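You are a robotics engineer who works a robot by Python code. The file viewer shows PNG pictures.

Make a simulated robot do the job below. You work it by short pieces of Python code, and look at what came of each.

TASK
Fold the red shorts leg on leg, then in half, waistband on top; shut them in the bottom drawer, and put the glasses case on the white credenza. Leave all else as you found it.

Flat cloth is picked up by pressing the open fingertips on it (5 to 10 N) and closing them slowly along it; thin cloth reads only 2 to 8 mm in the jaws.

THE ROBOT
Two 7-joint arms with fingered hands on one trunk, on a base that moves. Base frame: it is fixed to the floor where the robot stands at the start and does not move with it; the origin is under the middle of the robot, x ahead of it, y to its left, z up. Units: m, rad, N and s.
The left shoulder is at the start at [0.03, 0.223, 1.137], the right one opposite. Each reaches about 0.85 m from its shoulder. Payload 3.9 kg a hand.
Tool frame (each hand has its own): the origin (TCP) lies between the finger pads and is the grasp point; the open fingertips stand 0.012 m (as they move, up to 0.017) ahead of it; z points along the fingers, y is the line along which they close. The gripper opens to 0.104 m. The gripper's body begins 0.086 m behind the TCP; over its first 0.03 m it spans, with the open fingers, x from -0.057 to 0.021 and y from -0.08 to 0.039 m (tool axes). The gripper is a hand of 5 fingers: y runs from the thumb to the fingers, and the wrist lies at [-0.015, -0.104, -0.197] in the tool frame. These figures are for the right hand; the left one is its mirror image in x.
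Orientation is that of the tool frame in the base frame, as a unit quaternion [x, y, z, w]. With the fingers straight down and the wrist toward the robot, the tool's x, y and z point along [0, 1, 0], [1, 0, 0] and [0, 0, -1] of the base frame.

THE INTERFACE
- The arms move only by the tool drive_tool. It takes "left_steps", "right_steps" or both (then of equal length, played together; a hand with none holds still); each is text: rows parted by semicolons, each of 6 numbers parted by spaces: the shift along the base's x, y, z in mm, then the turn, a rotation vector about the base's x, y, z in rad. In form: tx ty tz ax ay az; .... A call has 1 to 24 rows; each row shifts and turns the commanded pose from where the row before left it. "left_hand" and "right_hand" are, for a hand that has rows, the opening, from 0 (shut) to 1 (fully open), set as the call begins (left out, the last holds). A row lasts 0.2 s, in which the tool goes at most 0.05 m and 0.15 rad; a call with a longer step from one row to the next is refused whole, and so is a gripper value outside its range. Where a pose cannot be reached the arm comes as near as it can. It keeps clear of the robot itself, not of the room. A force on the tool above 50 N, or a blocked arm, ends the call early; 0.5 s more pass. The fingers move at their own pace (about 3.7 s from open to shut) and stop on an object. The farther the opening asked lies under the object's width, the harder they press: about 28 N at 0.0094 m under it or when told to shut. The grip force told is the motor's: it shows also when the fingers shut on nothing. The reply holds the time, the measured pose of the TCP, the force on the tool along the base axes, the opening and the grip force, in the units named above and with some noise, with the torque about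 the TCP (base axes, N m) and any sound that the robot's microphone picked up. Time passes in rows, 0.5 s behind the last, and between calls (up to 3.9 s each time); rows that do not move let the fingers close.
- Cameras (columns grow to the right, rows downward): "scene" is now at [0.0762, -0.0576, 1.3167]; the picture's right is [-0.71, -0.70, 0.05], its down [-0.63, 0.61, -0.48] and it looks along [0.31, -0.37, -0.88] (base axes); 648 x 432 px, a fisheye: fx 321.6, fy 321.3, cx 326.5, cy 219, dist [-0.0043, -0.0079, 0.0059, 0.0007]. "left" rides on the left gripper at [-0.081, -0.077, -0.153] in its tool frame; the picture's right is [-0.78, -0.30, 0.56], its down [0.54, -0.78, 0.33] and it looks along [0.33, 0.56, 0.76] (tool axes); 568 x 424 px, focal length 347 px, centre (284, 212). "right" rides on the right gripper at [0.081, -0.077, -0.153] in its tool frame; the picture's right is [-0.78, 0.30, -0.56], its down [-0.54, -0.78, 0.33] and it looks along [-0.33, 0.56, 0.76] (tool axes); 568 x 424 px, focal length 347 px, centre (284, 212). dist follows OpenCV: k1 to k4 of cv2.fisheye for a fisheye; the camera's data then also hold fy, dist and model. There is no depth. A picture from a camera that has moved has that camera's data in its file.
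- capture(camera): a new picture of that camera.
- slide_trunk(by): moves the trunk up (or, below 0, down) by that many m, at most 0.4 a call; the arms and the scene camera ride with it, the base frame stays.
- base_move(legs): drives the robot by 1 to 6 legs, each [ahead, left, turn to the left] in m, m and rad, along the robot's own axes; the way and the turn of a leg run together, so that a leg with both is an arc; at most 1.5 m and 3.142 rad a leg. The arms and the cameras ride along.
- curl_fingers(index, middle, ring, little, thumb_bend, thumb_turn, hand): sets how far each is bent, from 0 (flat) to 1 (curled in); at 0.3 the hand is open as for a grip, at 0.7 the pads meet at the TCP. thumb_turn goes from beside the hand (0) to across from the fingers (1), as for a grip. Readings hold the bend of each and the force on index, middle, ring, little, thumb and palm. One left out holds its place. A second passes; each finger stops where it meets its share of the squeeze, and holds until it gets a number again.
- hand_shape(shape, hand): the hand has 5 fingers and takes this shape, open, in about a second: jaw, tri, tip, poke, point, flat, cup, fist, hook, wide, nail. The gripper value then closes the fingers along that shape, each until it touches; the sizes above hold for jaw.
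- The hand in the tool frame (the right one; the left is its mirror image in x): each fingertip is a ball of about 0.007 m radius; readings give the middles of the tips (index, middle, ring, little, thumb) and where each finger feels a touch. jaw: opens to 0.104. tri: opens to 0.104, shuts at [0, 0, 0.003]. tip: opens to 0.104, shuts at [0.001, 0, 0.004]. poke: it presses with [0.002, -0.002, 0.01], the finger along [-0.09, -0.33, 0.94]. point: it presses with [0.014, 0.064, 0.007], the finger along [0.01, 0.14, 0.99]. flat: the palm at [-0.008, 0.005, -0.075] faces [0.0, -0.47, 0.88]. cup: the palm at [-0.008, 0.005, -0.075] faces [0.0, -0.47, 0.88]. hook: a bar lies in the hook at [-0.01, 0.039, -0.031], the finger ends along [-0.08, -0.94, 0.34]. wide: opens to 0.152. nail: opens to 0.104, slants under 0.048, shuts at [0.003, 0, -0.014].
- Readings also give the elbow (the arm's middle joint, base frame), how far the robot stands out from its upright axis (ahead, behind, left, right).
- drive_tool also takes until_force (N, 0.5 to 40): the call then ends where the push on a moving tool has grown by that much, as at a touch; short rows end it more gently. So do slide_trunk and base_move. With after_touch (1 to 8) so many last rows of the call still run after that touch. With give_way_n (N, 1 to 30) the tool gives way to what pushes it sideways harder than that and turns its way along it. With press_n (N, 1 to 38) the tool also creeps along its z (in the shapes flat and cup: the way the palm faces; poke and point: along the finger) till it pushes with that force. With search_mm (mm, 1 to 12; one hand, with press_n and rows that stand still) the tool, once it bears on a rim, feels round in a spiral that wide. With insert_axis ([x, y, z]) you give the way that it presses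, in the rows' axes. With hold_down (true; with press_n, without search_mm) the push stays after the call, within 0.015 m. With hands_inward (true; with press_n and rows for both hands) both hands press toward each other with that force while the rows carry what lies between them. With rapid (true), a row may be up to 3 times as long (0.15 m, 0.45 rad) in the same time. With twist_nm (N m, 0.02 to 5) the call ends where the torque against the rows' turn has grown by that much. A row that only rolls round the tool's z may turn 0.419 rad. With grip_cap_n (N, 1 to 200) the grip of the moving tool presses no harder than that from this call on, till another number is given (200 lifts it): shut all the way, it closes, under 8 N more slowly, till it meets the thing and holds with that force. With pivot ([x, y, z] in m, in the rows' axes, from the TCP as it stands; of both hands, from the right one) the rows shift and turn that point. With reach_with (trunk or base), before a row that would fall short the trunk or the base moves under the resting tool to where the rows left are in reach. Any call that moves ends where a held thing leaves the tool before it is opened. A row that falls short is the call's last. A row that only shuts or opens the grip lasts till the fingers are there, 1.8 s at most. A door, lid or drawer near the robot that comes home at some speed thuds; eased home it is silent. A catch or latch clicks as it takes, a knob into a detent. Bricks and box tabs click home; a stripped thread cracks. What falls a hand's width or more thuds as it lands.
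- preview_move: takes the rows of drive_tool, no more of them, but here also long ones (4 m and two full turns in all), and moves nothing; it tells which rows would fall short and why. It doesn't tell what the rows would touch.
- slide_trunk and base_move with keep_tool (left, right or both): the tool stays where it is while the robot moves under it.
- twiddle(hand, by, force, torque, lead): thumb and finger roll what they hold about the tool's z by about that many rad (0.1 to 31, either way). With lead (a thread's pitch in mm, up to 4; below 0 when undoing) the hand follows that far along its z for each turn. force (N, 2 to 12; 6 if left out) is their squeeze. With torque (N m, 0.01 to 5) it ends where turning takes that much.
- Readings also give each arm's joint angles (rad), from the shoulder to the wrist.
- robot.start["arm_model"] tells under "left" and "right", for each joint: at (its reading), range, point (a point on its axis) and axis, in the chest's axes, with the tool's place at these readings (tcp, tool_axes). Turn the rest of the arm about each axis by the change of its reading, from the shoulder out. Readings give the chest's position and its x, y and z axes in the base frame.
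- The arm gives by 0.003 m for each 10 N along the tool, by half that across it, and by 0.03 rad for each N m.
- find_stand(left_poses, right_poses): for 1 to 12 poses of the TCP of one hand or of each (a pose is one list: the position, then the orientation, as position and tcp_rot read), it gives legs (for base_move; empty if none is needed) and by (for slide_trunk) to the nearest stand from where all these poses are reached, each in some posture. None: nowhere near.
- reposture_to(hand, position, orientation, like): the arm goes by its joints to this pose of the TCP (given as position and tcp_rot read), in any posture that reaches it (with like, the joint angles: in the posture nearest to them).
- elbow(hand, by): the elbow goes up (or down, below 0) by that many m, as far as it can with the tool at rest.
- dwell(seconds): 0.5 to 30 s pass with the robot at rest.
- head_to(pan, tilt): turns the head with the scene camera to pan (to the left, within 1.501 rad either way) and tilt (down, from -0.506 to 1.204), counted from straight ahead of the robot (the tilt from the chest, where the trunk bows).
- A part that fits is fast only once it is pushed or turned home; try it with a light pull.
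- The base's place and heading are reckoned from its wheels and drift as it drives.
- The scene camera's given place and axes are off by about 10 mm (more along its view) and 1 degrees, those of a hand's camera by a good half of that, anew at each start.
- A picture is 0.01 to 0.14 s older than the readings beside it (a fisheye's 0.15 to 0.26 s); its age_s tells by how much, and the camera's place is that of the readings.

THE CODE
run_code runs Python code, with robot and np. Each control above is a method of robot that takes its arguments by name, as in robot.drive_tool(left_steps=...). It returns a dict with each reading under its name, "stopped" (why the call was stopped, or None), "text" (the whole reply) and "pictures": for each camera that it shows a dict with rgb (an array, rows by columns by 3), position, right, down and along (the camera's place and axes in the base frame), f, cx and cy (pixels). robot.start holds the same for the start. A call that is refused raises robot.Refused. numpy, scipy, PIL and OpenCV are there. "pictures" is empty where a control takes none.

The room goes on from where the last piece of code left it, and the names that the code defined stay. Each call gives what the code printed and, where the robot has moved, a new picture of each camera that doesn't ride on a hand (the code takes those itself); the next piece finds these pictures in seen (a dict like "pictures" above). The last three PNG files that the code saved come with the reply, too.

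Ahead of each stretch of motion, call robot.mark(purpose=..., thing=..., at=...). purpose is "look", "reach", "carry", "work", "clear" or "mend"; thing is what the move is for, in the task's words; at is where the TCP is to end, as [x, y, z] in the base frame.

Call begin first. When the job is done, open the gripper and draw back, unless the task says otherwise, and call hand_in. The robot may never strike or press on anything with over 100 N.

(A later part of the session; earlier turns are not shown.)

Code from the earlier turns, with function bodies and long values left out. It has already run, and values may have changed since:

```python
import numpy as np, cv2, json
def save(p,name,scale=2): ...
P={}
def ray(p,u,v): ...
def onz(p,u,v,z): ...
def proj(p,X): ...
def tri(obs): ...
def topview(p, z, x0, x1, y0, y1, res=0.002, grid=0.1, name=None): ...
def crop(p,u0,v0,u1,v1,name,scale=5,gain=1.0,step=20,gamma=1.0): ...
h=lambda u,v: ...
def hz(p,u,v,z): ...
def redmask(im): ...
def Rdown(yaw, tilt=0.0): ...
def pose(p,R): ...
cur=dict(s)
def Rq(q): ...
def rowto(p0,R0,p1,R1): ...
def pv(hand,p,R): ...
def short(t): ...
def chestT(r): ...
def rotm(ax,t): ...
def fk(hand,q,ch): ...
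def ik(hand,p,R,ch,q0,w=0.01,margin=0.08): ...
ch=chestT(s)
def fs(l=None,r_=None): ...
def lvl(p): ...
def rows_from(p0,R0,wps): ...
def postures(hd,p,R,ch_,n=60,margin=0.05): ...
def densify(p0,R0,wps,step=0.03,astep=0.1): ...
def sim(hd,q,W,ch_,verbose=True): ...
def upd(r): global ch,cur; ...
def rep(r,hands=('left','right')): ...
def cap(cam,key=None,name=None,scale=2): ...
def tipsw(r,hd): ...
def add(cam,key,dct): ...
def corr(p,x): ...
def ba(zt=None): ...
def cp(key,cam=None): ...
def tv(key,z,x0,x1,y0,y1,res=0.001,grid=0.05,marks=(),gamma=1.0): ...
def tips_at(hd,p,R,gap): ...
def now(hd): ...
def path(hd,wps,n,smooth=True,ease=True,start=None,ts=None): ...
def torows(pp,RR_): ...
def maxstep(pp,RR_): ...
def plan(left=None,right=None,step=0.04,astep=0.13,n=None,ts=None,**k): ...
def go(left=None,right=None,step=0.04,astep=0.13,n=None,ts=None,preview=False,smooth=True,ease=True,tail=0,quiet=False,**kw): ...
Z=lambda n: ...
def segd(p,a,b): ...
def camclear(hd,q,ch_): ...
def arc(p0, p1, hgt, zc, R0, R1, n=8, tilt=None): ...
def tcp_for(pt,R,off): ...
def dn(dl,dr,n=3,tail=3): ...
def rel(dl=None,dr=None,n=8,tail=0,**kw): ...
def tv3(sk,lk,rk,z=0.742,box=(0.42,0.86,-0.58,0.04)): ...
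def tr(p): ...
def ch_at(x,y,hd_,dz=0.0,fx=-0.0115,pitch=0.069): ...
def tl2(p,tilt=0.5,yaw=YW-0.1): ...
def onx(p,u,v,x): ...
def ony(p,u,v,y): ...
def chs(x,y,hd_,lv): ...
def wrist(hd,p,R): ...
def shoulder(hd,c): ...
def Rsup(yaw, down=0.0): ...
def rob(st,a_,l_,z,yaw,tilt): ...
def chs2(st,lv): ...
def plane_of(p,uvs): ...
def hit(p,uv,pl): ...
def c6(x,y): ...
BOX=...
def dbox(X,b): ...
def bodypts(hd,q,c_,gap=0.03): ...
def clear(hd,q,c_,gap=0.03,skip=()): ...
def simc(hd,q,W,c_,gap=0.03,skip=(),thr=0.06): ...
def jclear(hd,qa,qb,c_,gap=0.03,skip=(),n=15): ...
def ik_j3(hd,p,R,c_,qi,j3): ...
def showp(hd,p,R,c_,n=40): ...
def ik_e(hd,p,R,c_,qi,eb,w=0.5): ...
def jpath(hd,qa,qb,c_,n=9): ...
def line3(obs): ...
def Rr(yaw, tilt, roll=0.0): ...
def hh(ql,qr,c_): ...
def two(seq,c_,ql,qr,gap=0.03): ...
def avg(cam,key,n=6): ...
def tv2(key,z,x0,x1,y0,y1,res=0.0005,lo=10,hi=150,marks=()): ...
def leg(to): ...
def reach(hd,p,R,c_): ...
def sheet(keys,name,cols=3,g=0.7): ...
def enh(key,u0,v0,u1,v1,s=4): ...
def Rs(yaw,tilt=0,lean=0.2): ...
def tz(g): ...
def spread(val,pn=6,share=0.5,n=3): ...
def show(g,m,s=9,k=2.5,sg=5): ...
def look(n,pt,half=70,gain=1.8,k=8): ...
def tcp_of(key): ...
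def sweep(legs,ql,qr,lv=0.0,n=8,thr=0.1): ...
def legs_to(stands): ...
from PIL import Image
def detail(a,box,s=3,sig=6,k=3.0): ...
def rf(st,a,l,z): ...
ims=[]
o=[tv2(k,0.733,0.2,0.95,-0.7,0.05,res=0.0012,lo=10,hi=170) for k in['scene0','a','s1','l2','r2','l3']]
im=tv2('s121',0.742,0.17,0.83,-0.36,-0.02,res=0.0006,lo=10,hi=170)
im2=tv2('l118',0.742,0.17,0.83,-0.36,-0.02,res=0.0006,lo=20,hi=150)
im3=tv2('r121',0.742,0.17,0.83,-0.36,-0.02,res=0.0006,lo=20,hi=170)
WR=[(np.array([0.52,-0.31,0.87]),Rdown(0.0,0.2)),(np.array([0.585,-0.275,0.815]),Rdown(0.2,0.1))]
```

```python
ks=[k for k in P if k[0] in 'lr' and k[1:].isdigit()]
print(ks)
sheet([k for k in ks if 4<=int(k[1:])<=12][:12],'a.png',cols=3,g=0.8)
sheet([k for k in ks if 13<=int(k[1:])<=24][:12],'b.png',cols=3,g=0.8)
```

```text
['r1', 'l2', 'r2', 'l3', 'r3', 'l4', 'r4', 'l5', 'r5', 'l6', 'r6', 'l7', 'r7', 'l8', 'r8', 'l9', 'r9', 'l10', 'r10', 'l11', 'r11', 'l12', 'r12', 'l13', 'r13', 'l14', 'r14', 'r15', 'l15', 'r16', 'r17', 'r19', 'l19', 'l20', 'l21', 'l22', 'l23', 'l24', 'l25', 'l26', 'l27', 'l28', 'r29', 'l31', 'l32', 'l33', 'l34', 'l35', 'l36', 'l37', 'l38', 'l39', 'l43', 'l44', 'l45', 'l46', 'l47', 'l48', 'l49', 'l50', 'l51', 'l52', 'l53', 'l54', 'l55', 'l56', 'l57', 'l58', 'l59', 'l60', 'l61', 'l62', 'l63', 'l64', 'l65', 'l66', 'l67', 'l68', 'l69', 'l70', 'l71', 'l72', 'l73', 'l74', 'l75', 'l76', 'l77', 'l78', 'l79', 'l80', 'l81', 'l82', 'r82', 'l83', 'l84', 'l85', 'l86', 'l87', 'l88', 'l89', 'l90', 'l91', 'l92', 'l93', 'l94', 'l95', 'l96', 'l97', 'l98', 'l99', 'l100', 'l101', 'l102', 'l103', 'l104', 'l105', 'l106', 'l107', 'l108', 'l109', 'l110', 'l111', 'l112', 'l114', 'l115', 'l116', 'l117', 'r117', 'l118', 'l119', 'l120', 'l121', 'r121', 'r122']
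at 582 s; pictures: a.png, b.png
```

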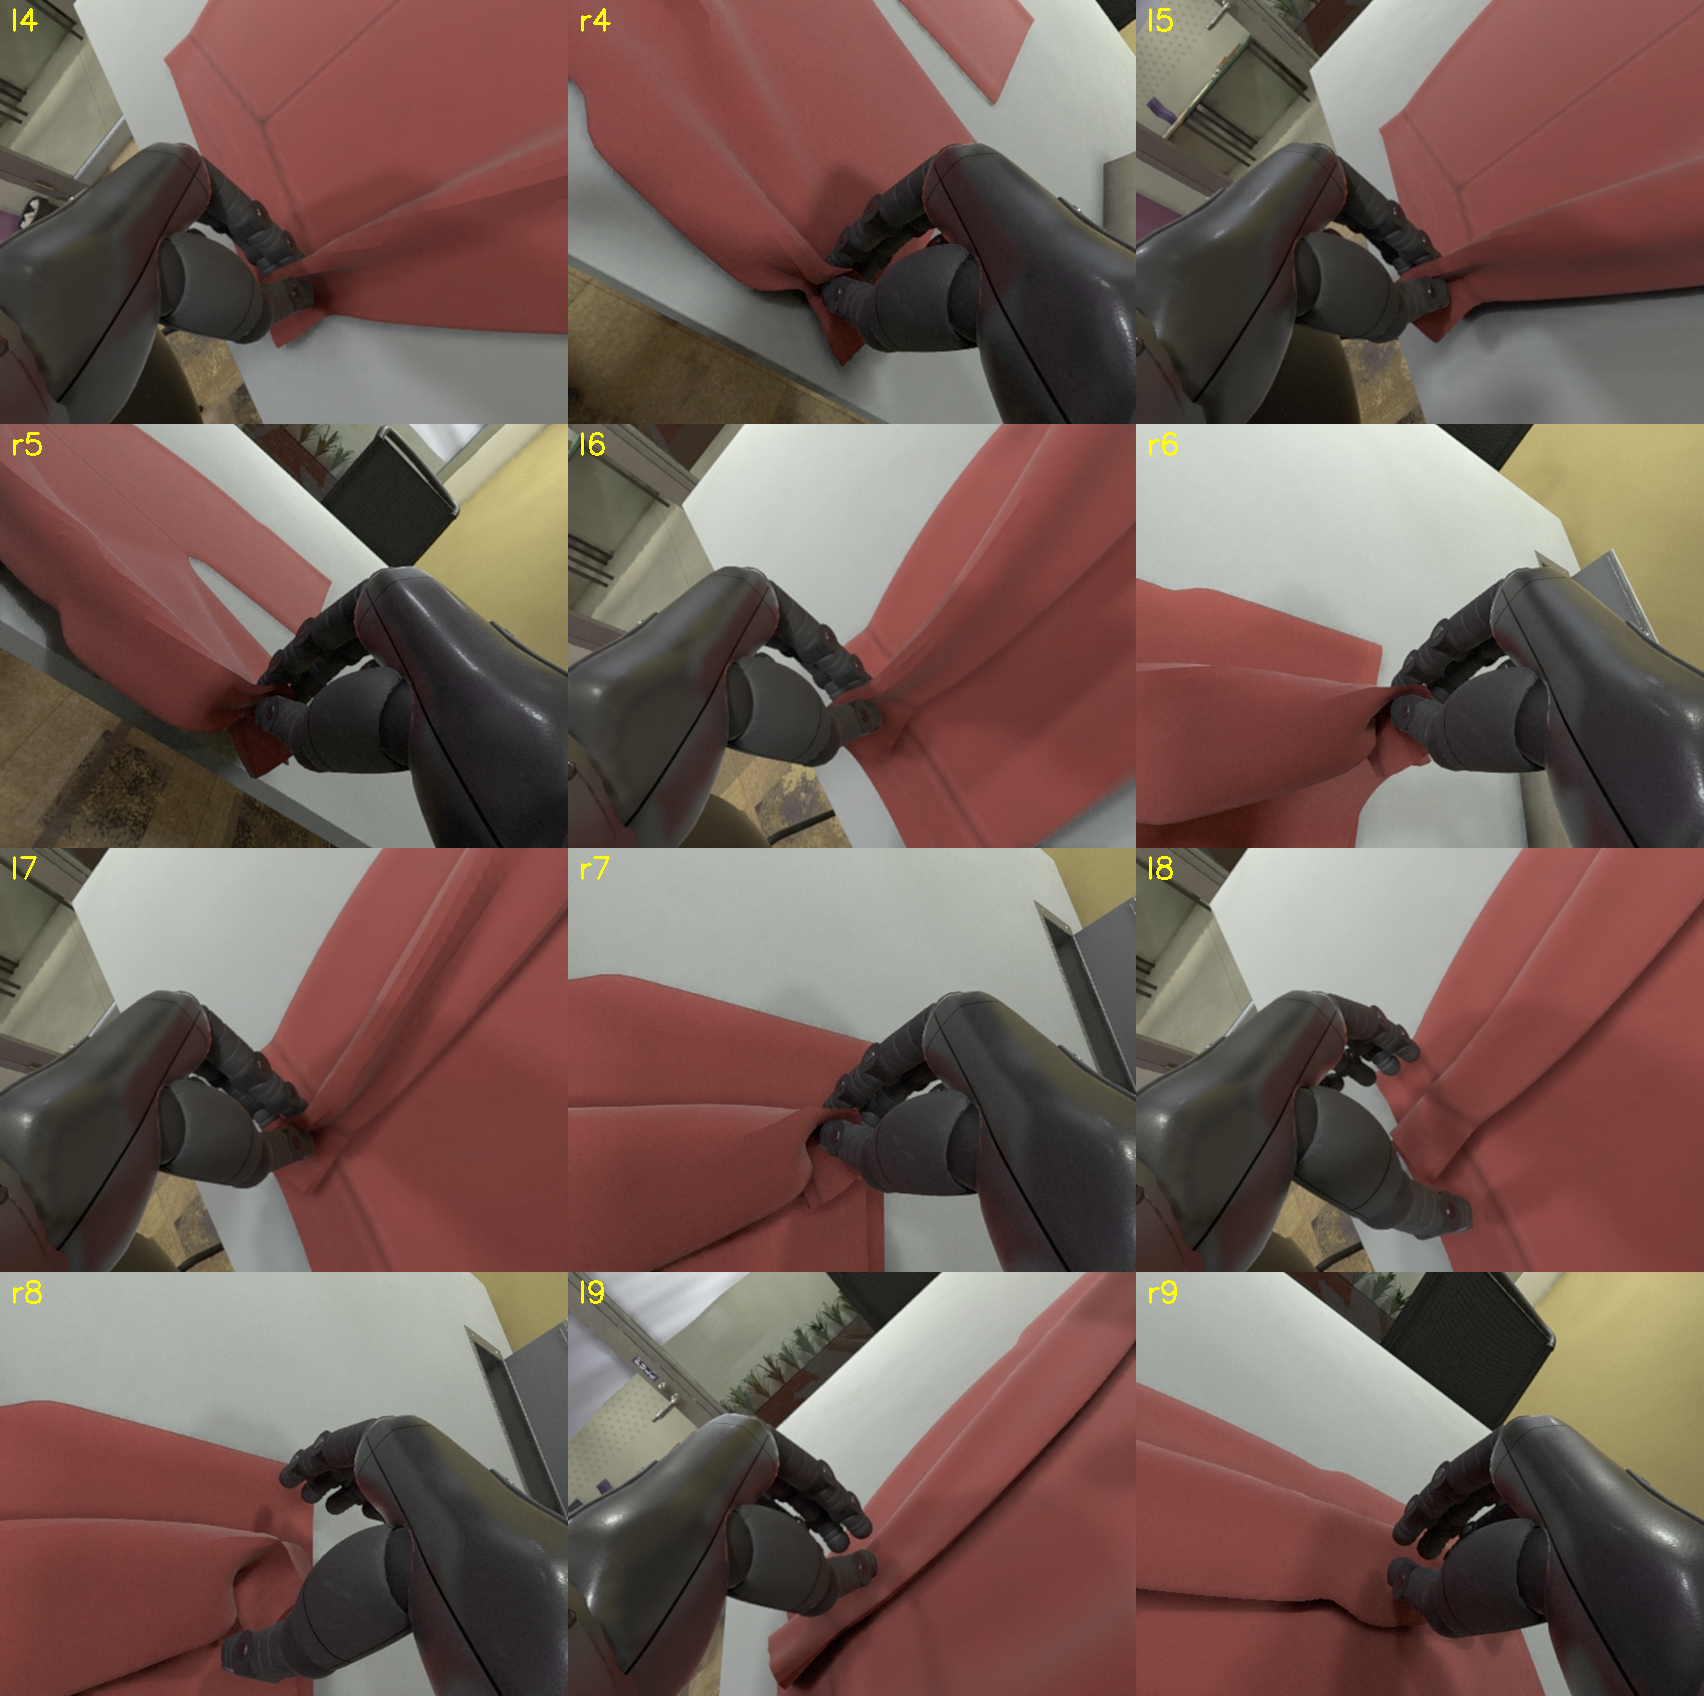

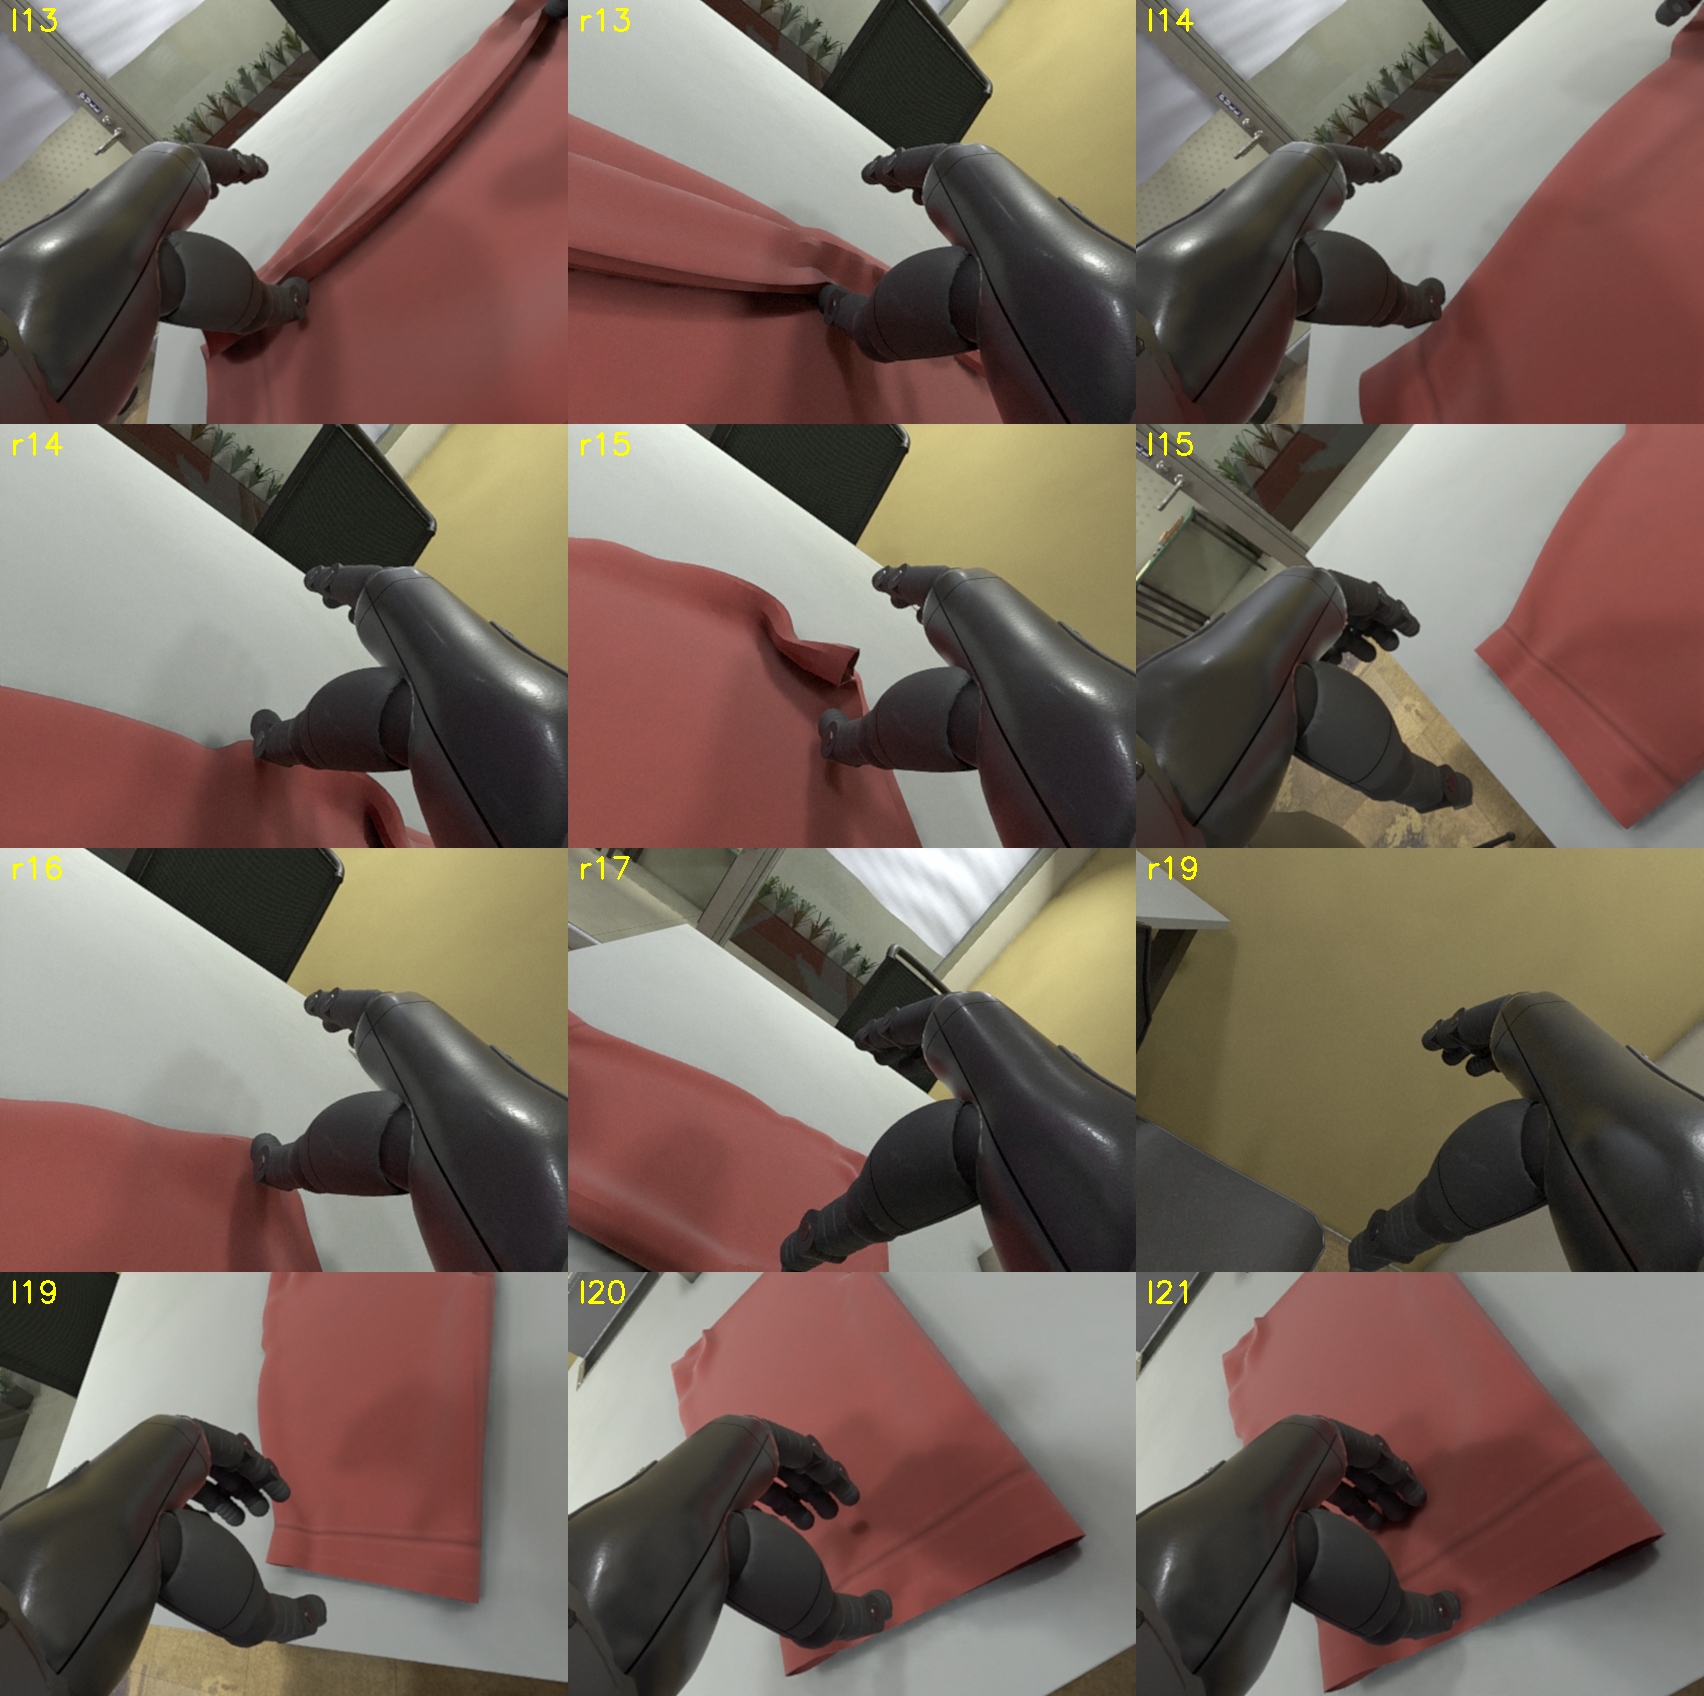

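```python
def det(k,box,s=4,g=1.6):
    a=np.asarray(P[k]['rgb']).astype(np.float32); x0,y0,x1,y1=box
    a=cv2.resize(a[y0:y1,x0:x1],None,fx=s,fy=s,interpolation=cv2.INTER_CUBIC)
    l=a@np.array([0.6,0.25,0.15],np.float32); hp=l-cv2.GaussianBlur(l,(0,0),4*s)
    return np.clip(255*(np.clip(a*g,0,255)/255)**0.8+np.clip(hp*3,-40,40)[...,None],0,255).astype(np.uint8)
Image.fromarray(np.vstack([np.hstack([det('r15',(170,150,320,290)),det('r5',(190,230,340,370)),det('r8',(190,230,340,370))]),np.hstack([det('l8',(230,210,380,350)),det('l9',(180,280,330,420)),det('l13',(190,240,340,380))])])).save('a.png')
Image.fromarray(np.hstack([det('l13',(290,0,568,280),3),det('l20',(200,144,540,424),3)])).save('b.png')
```

```text
at 582 s; pictures: a.png, b.png
```

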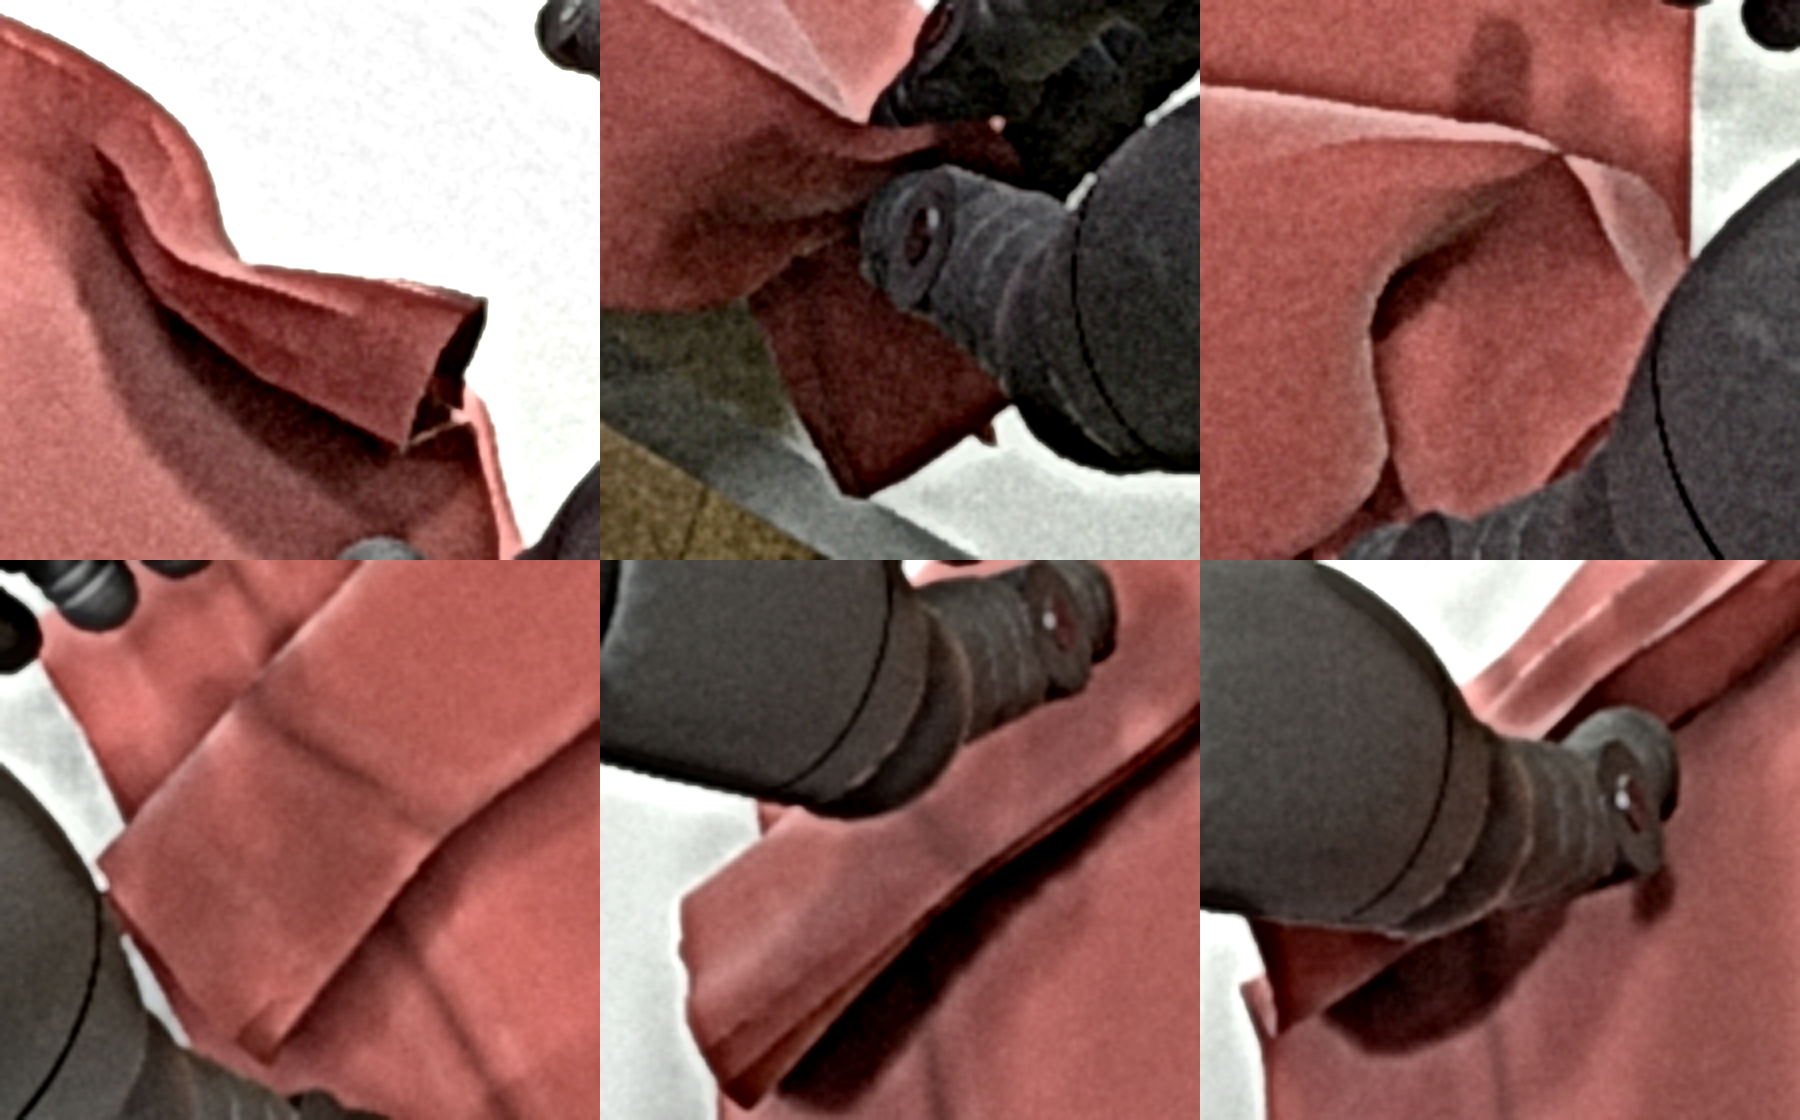

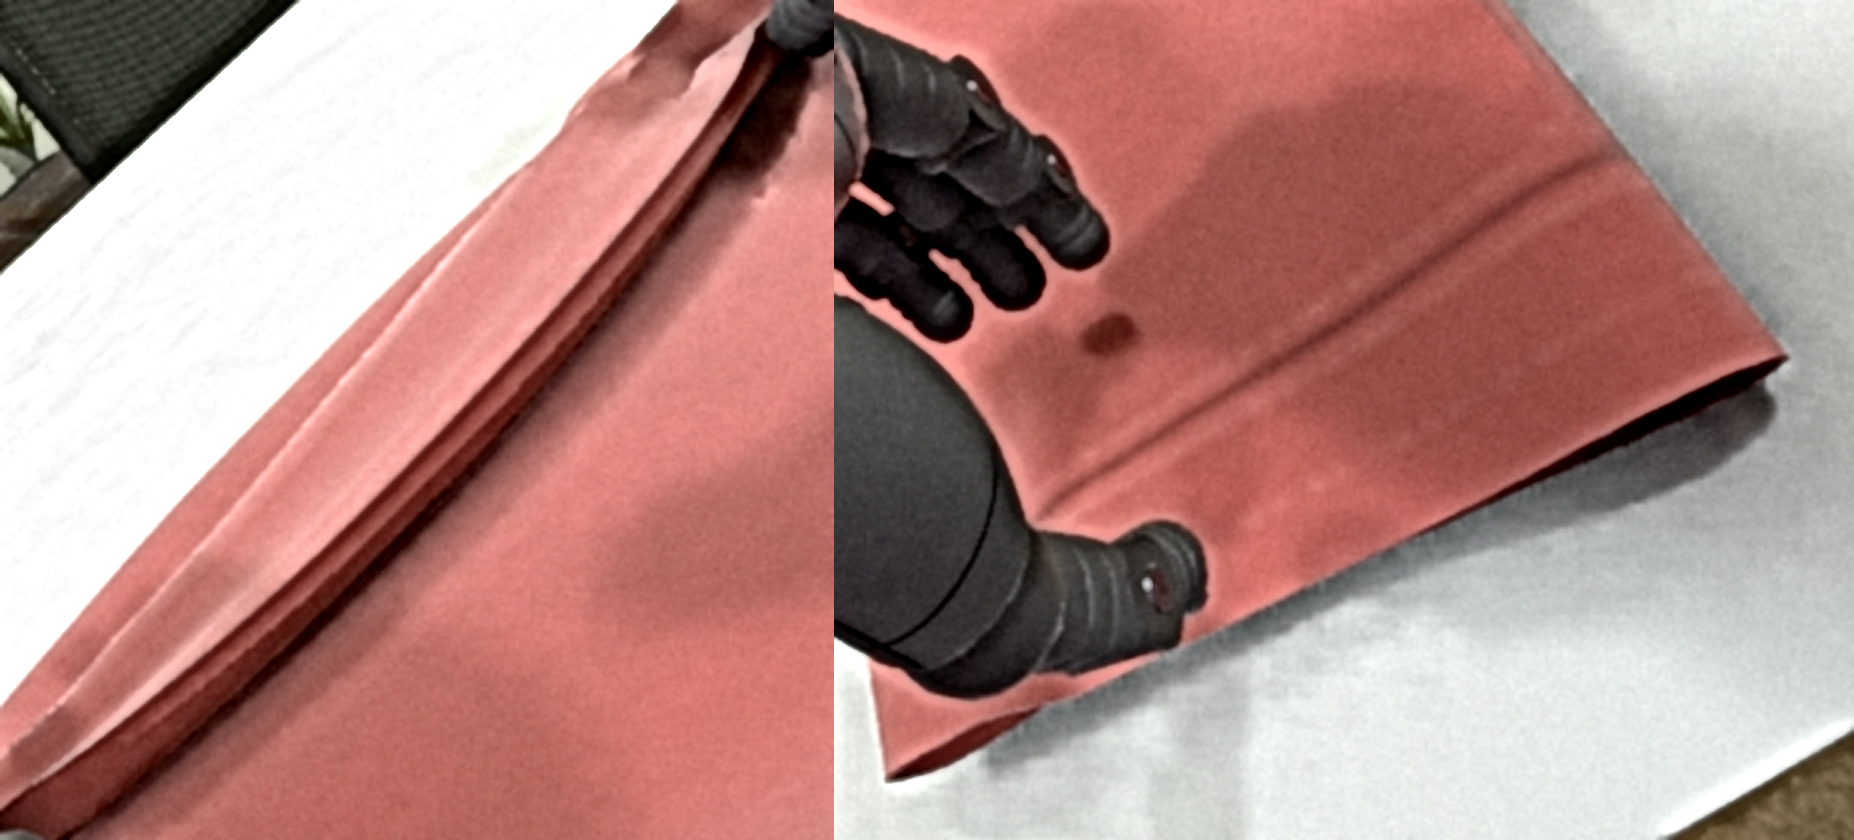

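```python
robot.mark(purpose='reach',thing='red shorts',at=[0.31,-0.07,0.84])
WL=[(np.array([0.42,0.05,0.89]),Rdown(-0.7,0.2)),(np.array([0.31,-0.07,0.84]),Rdown(-1.1,0.05))]
q=simc('left',np.array(cur['left_joint angles']),WL,ch,thr=0.08)
go(WL,preview=True)
```

```text
[0.42 0.05 0.89] [ 0.62  1.08 -0.76  2.48  0.6  -1.19  0.8 ] err 0.0 elb [0.27 0.44 1.  ] {}
    [ 0.31 -0.07  0.84] [ 0.75  0.62 -1.12  2.42  0.55 -1.42  0.64] err 0.002 elb [0.32 0.32 0.92] {}
11 rows: ['every row is in reach']
at 582 s; pictures: scene
```

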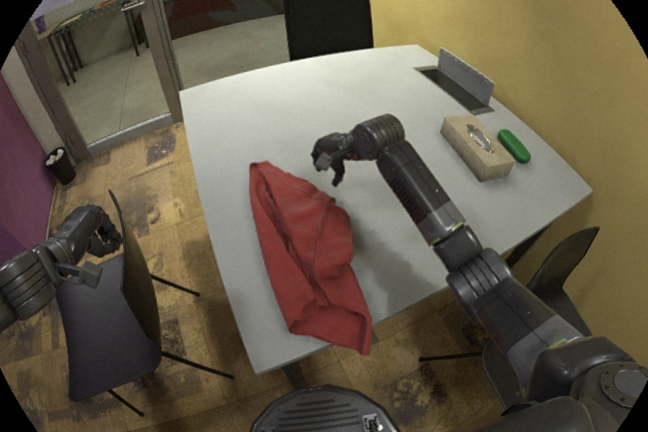

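```python
BOX['backL']=((0.38,0.12,0.45),(0.88,0.32,0.81))
r=upd(robot.hand_shape(shape='jaw',hand='left'))
r=go(WL,left_hand=0.4)
avg('left','l123',10)
Image.fromarray(detail(np.asarray(P['l123']['rgb']),(168,0,568,424),3,5,3)).save('c.png')
Image.fromarray(tv2('l123',0.742,0.15,0.55,-0.33,-0.03,res=0.0004,lo=20,hi=170)).save('a.png')
```

```text
t 585.7 stopped None {"left joints allow a turn about the tool's z of": [4.189, -0.698], 'stops so far': '2, the hardest at 69 N'}
left p [0.3089, -0.07, 0.8408] q [0.972, 0.235, 0.007, 0.024] F [0.1, 0.5, 0.2] gap 0.0406 grip 0.1 ff [0.0, 0.0, 0.0, 0.0, 0.0, 0.0]
     j [0.702, 0.607, -1.066, 2.433, 0.539, -1.445, 0.602] elbow [0.307, 0.314, 0.915]
base [0.0014, -0.0113, -0.284] chest [-0.0063, -0.0056, 1.1371] trunk [-0.253, 0.139] out [0.7, 0.39, 0.47, 0.36]
at 586 s; pictures: scene, c.png, a.png
```

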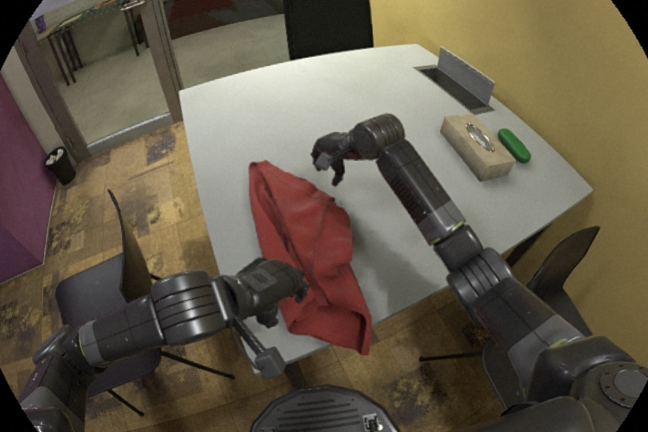

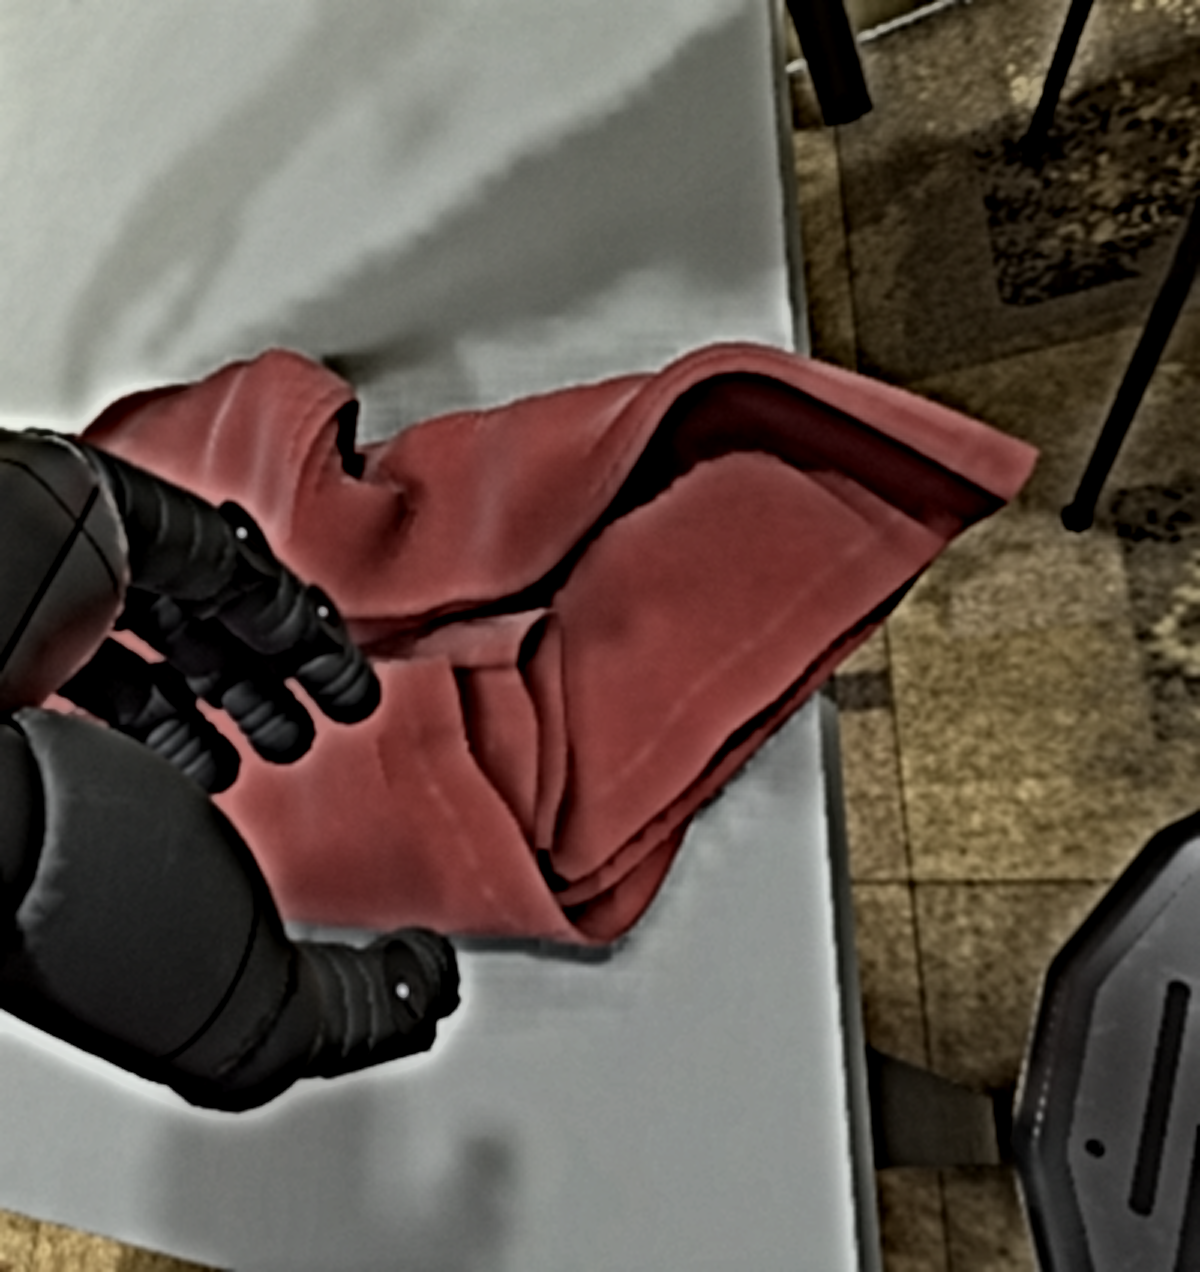

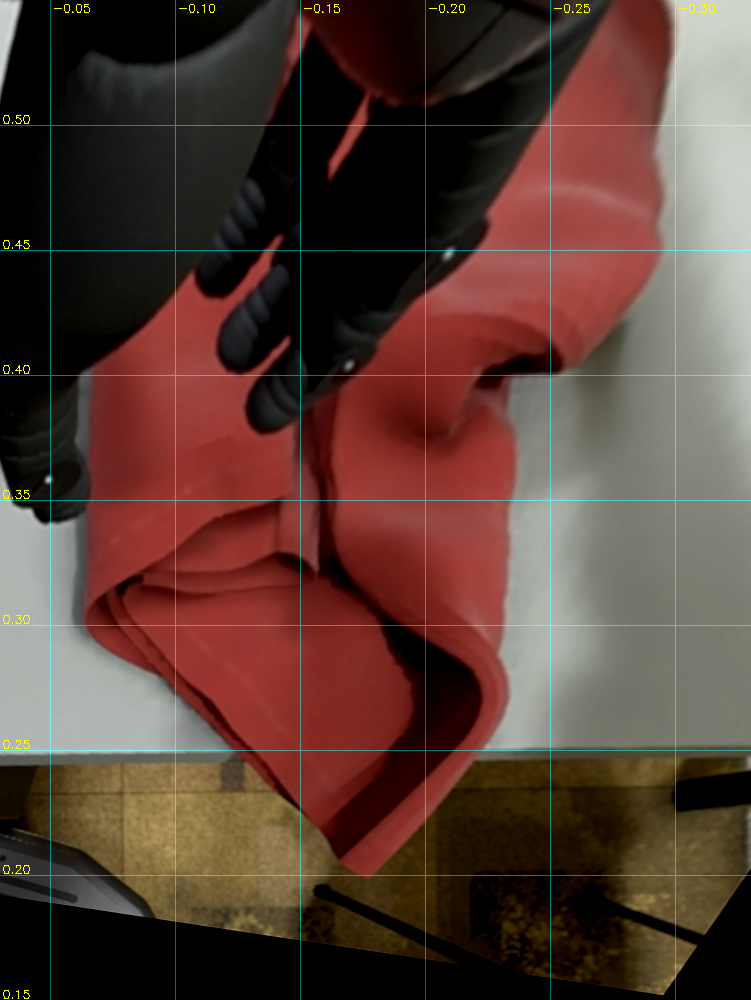

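```python
print('A top',tri([(cp('r122'),216.7,343.3),(cp('r121'),114,197.5)]))
print('T2',tri([(cp('r122'),180,340),(cp('r121'),91,189)]))
print('T1',tri([(cp('r122'),203,96),(cp('r121'),45.5,56)]))
print('B',tri([(cp('r122'),235,221),(cp('r121'),101,133)]))
print('tip',tri([(cp('r122'),237,85),(cp('r121'),68.5,47)]))
print('hem corner',tri([(cp('l123'),168+1038/3,455/3),(cp('s121'),230+697/5,145+1045/5)]))
Image.fromarray(np.hstack([det('r122',(130,180,290,400),4),det('r121',(0,90,160,310),4)])).save('a.png')
Image.fromarray(det('l123',(270,90,530,330),5)).save('b.png')
```

```text
A top (array([ 0.5657, -0.286 ,  0.748 ]), [0.0007, 0.0007])
T2 (array([ 0.5486, -0.2624,  0.7666]), [0.0002, 0.0002])
T1 (array([ 0.6963, -0.1677,  0.7718]), [0.0001, 0.0001])
B (array([ 0.6422, -0.2481,  0.7531]), [0.0003, 0.0003])
tip (array([ 0.752 , -0.1741,  0.7599]), [0.0003, 0.0003])
hem corner (array([ 0.1983, -0.1893,  0.7181]), [0.0009, 0.0009])
at 586 s; pictures: a.png, b.png
```

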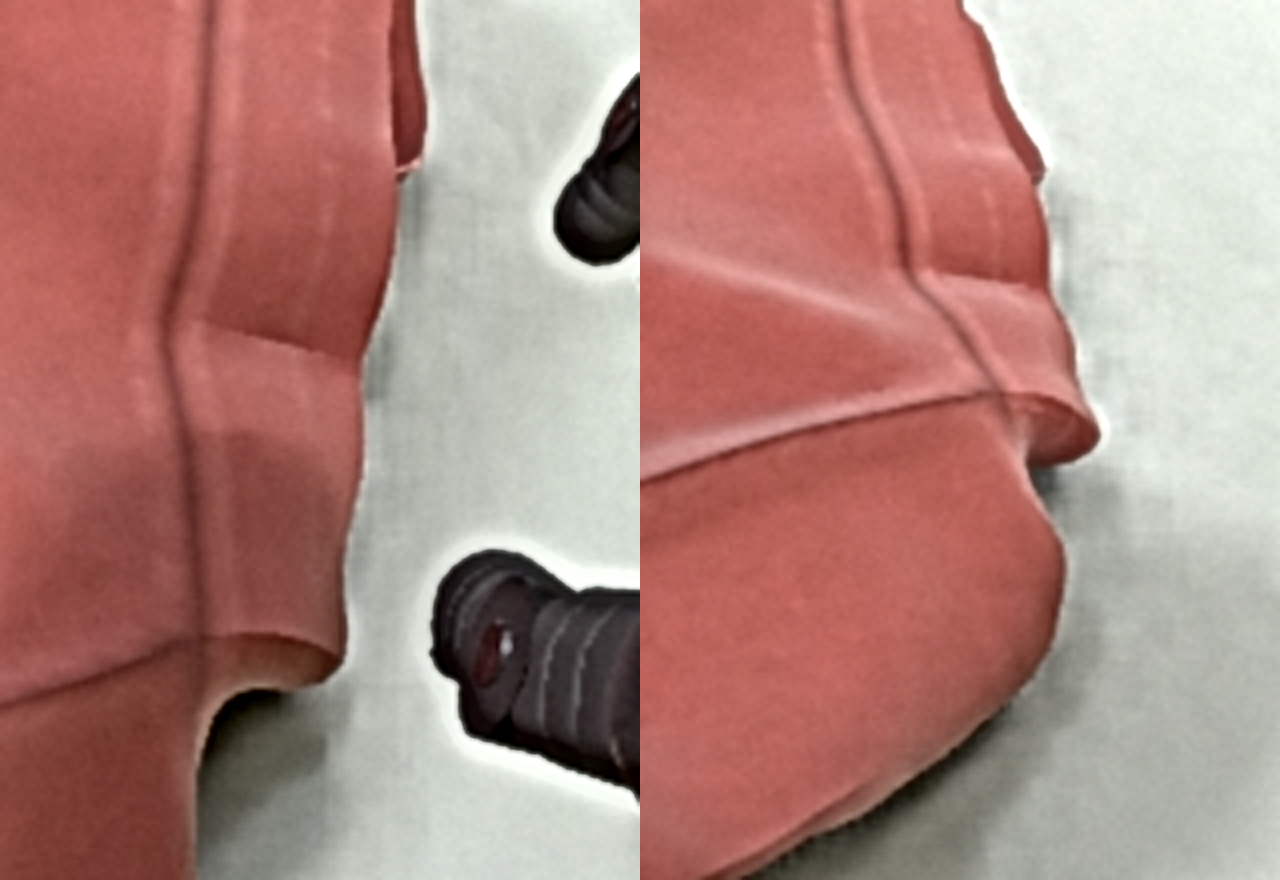

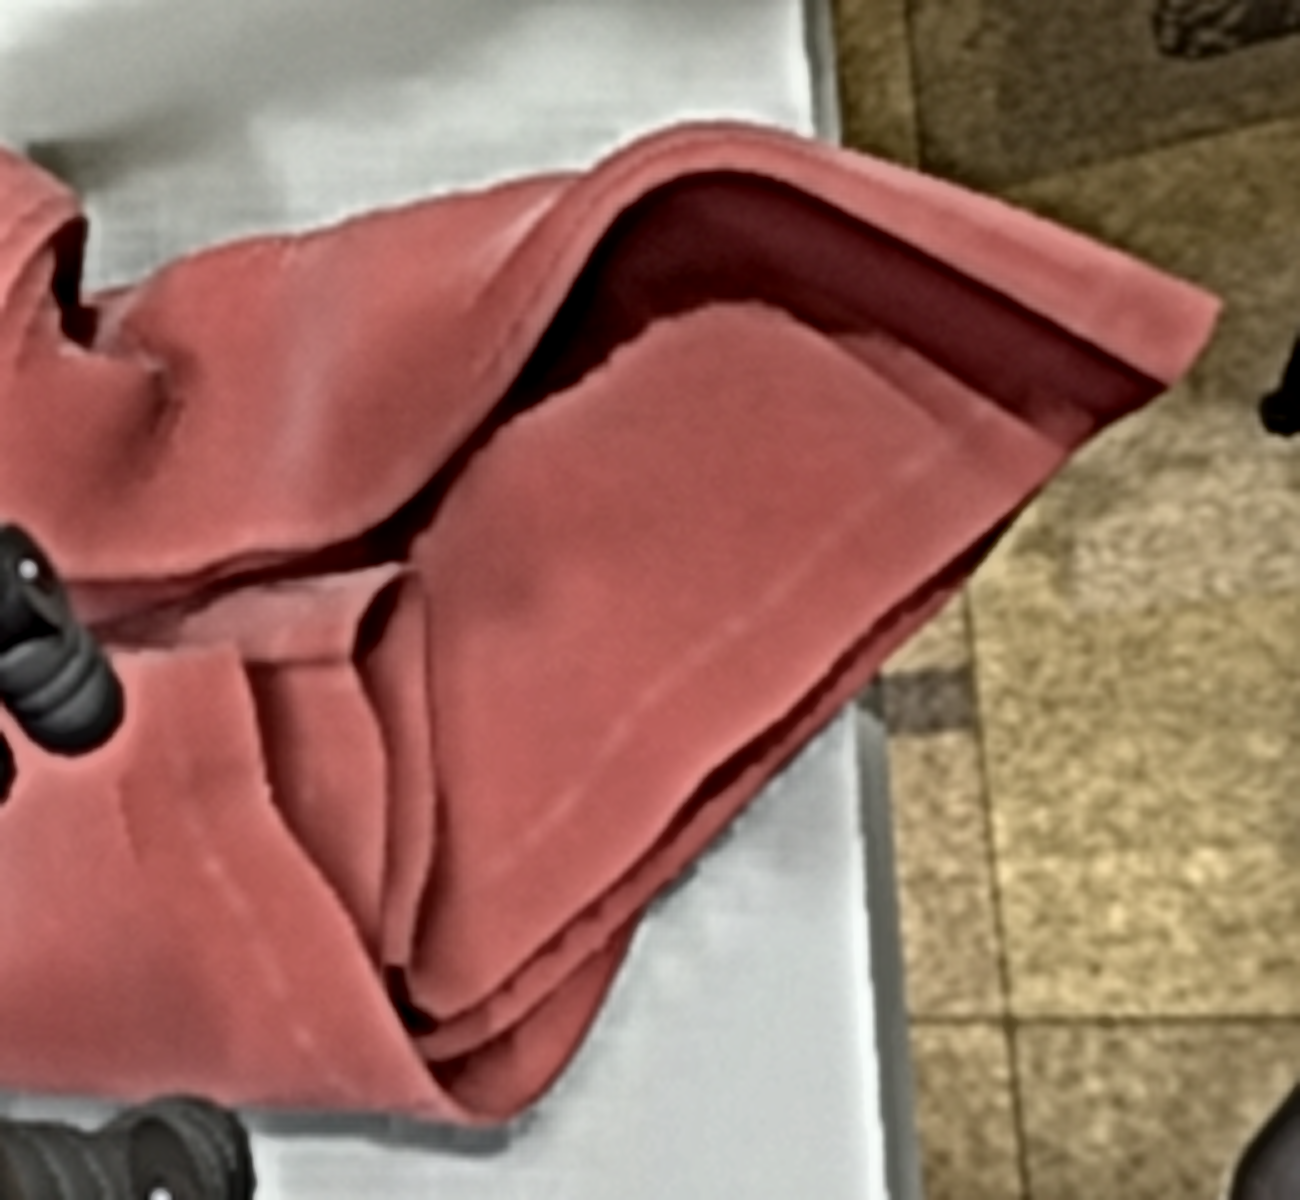

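```python
def pinch(hd,n=8,pn=6.5,capn=14):
    z={'left':None,'right':None}
    for h in ([hd] if isinstance(hd,str) else hd): z[h]=[0,0,0]
    kw={h+'_hand':0.0 for h in z if z[h] is not None}
    return rel(z['left'],z['right'],n=n,press_n=pn,grip_cap_n=capn,**kw)
robot.mark(purpose='reach',thing='red shorts',at=[0.571,-0.271,0.744])
r=go(None,[(np.array([0.571,-0.272,0.775]),Rdown(0.55,0.0)),(np.array([0.571,-0.271,0.756]),Rdown(0.58,0.0))],right_hand=0.33,step=0.02)
r=rel(None,[0,0,-16],n=4,until_force=3)
avg('right','r124',4); Image.fromarray(det('r124',(100,120,400,400),4)).save('c.png')
```

```text
t 587.2 stopped None {"right joints allow a turn about the tool's z of": [2.269, -0.698], 'stops so far': '2, the hardest at 69 N'}
right p [0.5713, -0.2705, 0.7559] q [0.474, 0.88, 0.001, 0.0] F [0.3, 0.7, -0.2] gap 0.0357 grip 0.1 ff [0.0, 0.0, 0.1, 0.0, 0.1, 0.0]
     j [0.894, 0.211, -0.574, 1.058, 0.871, -1.147, -0.543] elbow [0.189, -0.356, 0.928]
base [0.0014, -0.0113, -0.284] chest [-0.0062, -0.0056, 1.1371] trunk [-0.253, 0.139] out [0.69, 0.39, 0.47, 0.36]
t 588.8 stopped stopped in row 4 (right hand): the force on the tool changed by as much as was asked; the commanded pose now lies on the row's line, as far along as the tool got {"right joints allow a turn about the tool's z of": [2.094, -0.524], 'stops so far': '2, the hardest at 69 N', 'stopped in row 4 (right hand)': "the force on the tool changed by as much as was asked; the commanded pose now lies on the row's line, as far along as the tool got"}
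right p [0.5717, -0.2703, 0.7444] q [0.476, 0.88, 0.002, 0.0] F [0.2, 0.4, 2.2] gap 0.0344 grip 0.1 ff [0.1, 0.0, 0.0, 0.0, 0.0, 0.0]
     j [0.887, 0.202, -0.574, 1.028, 0.871, -1.119, -0.562] elbow [0.189, -0.353, 0.926]
base [0.0014, -0.0113, -0.284] chest [-0.0065, -0.0055, 1.1371] trunk [-0.252, 0.139] out [0.69, 0.39, 0.47, 0.35]
at 589 s; pictures: scene, c.png
```

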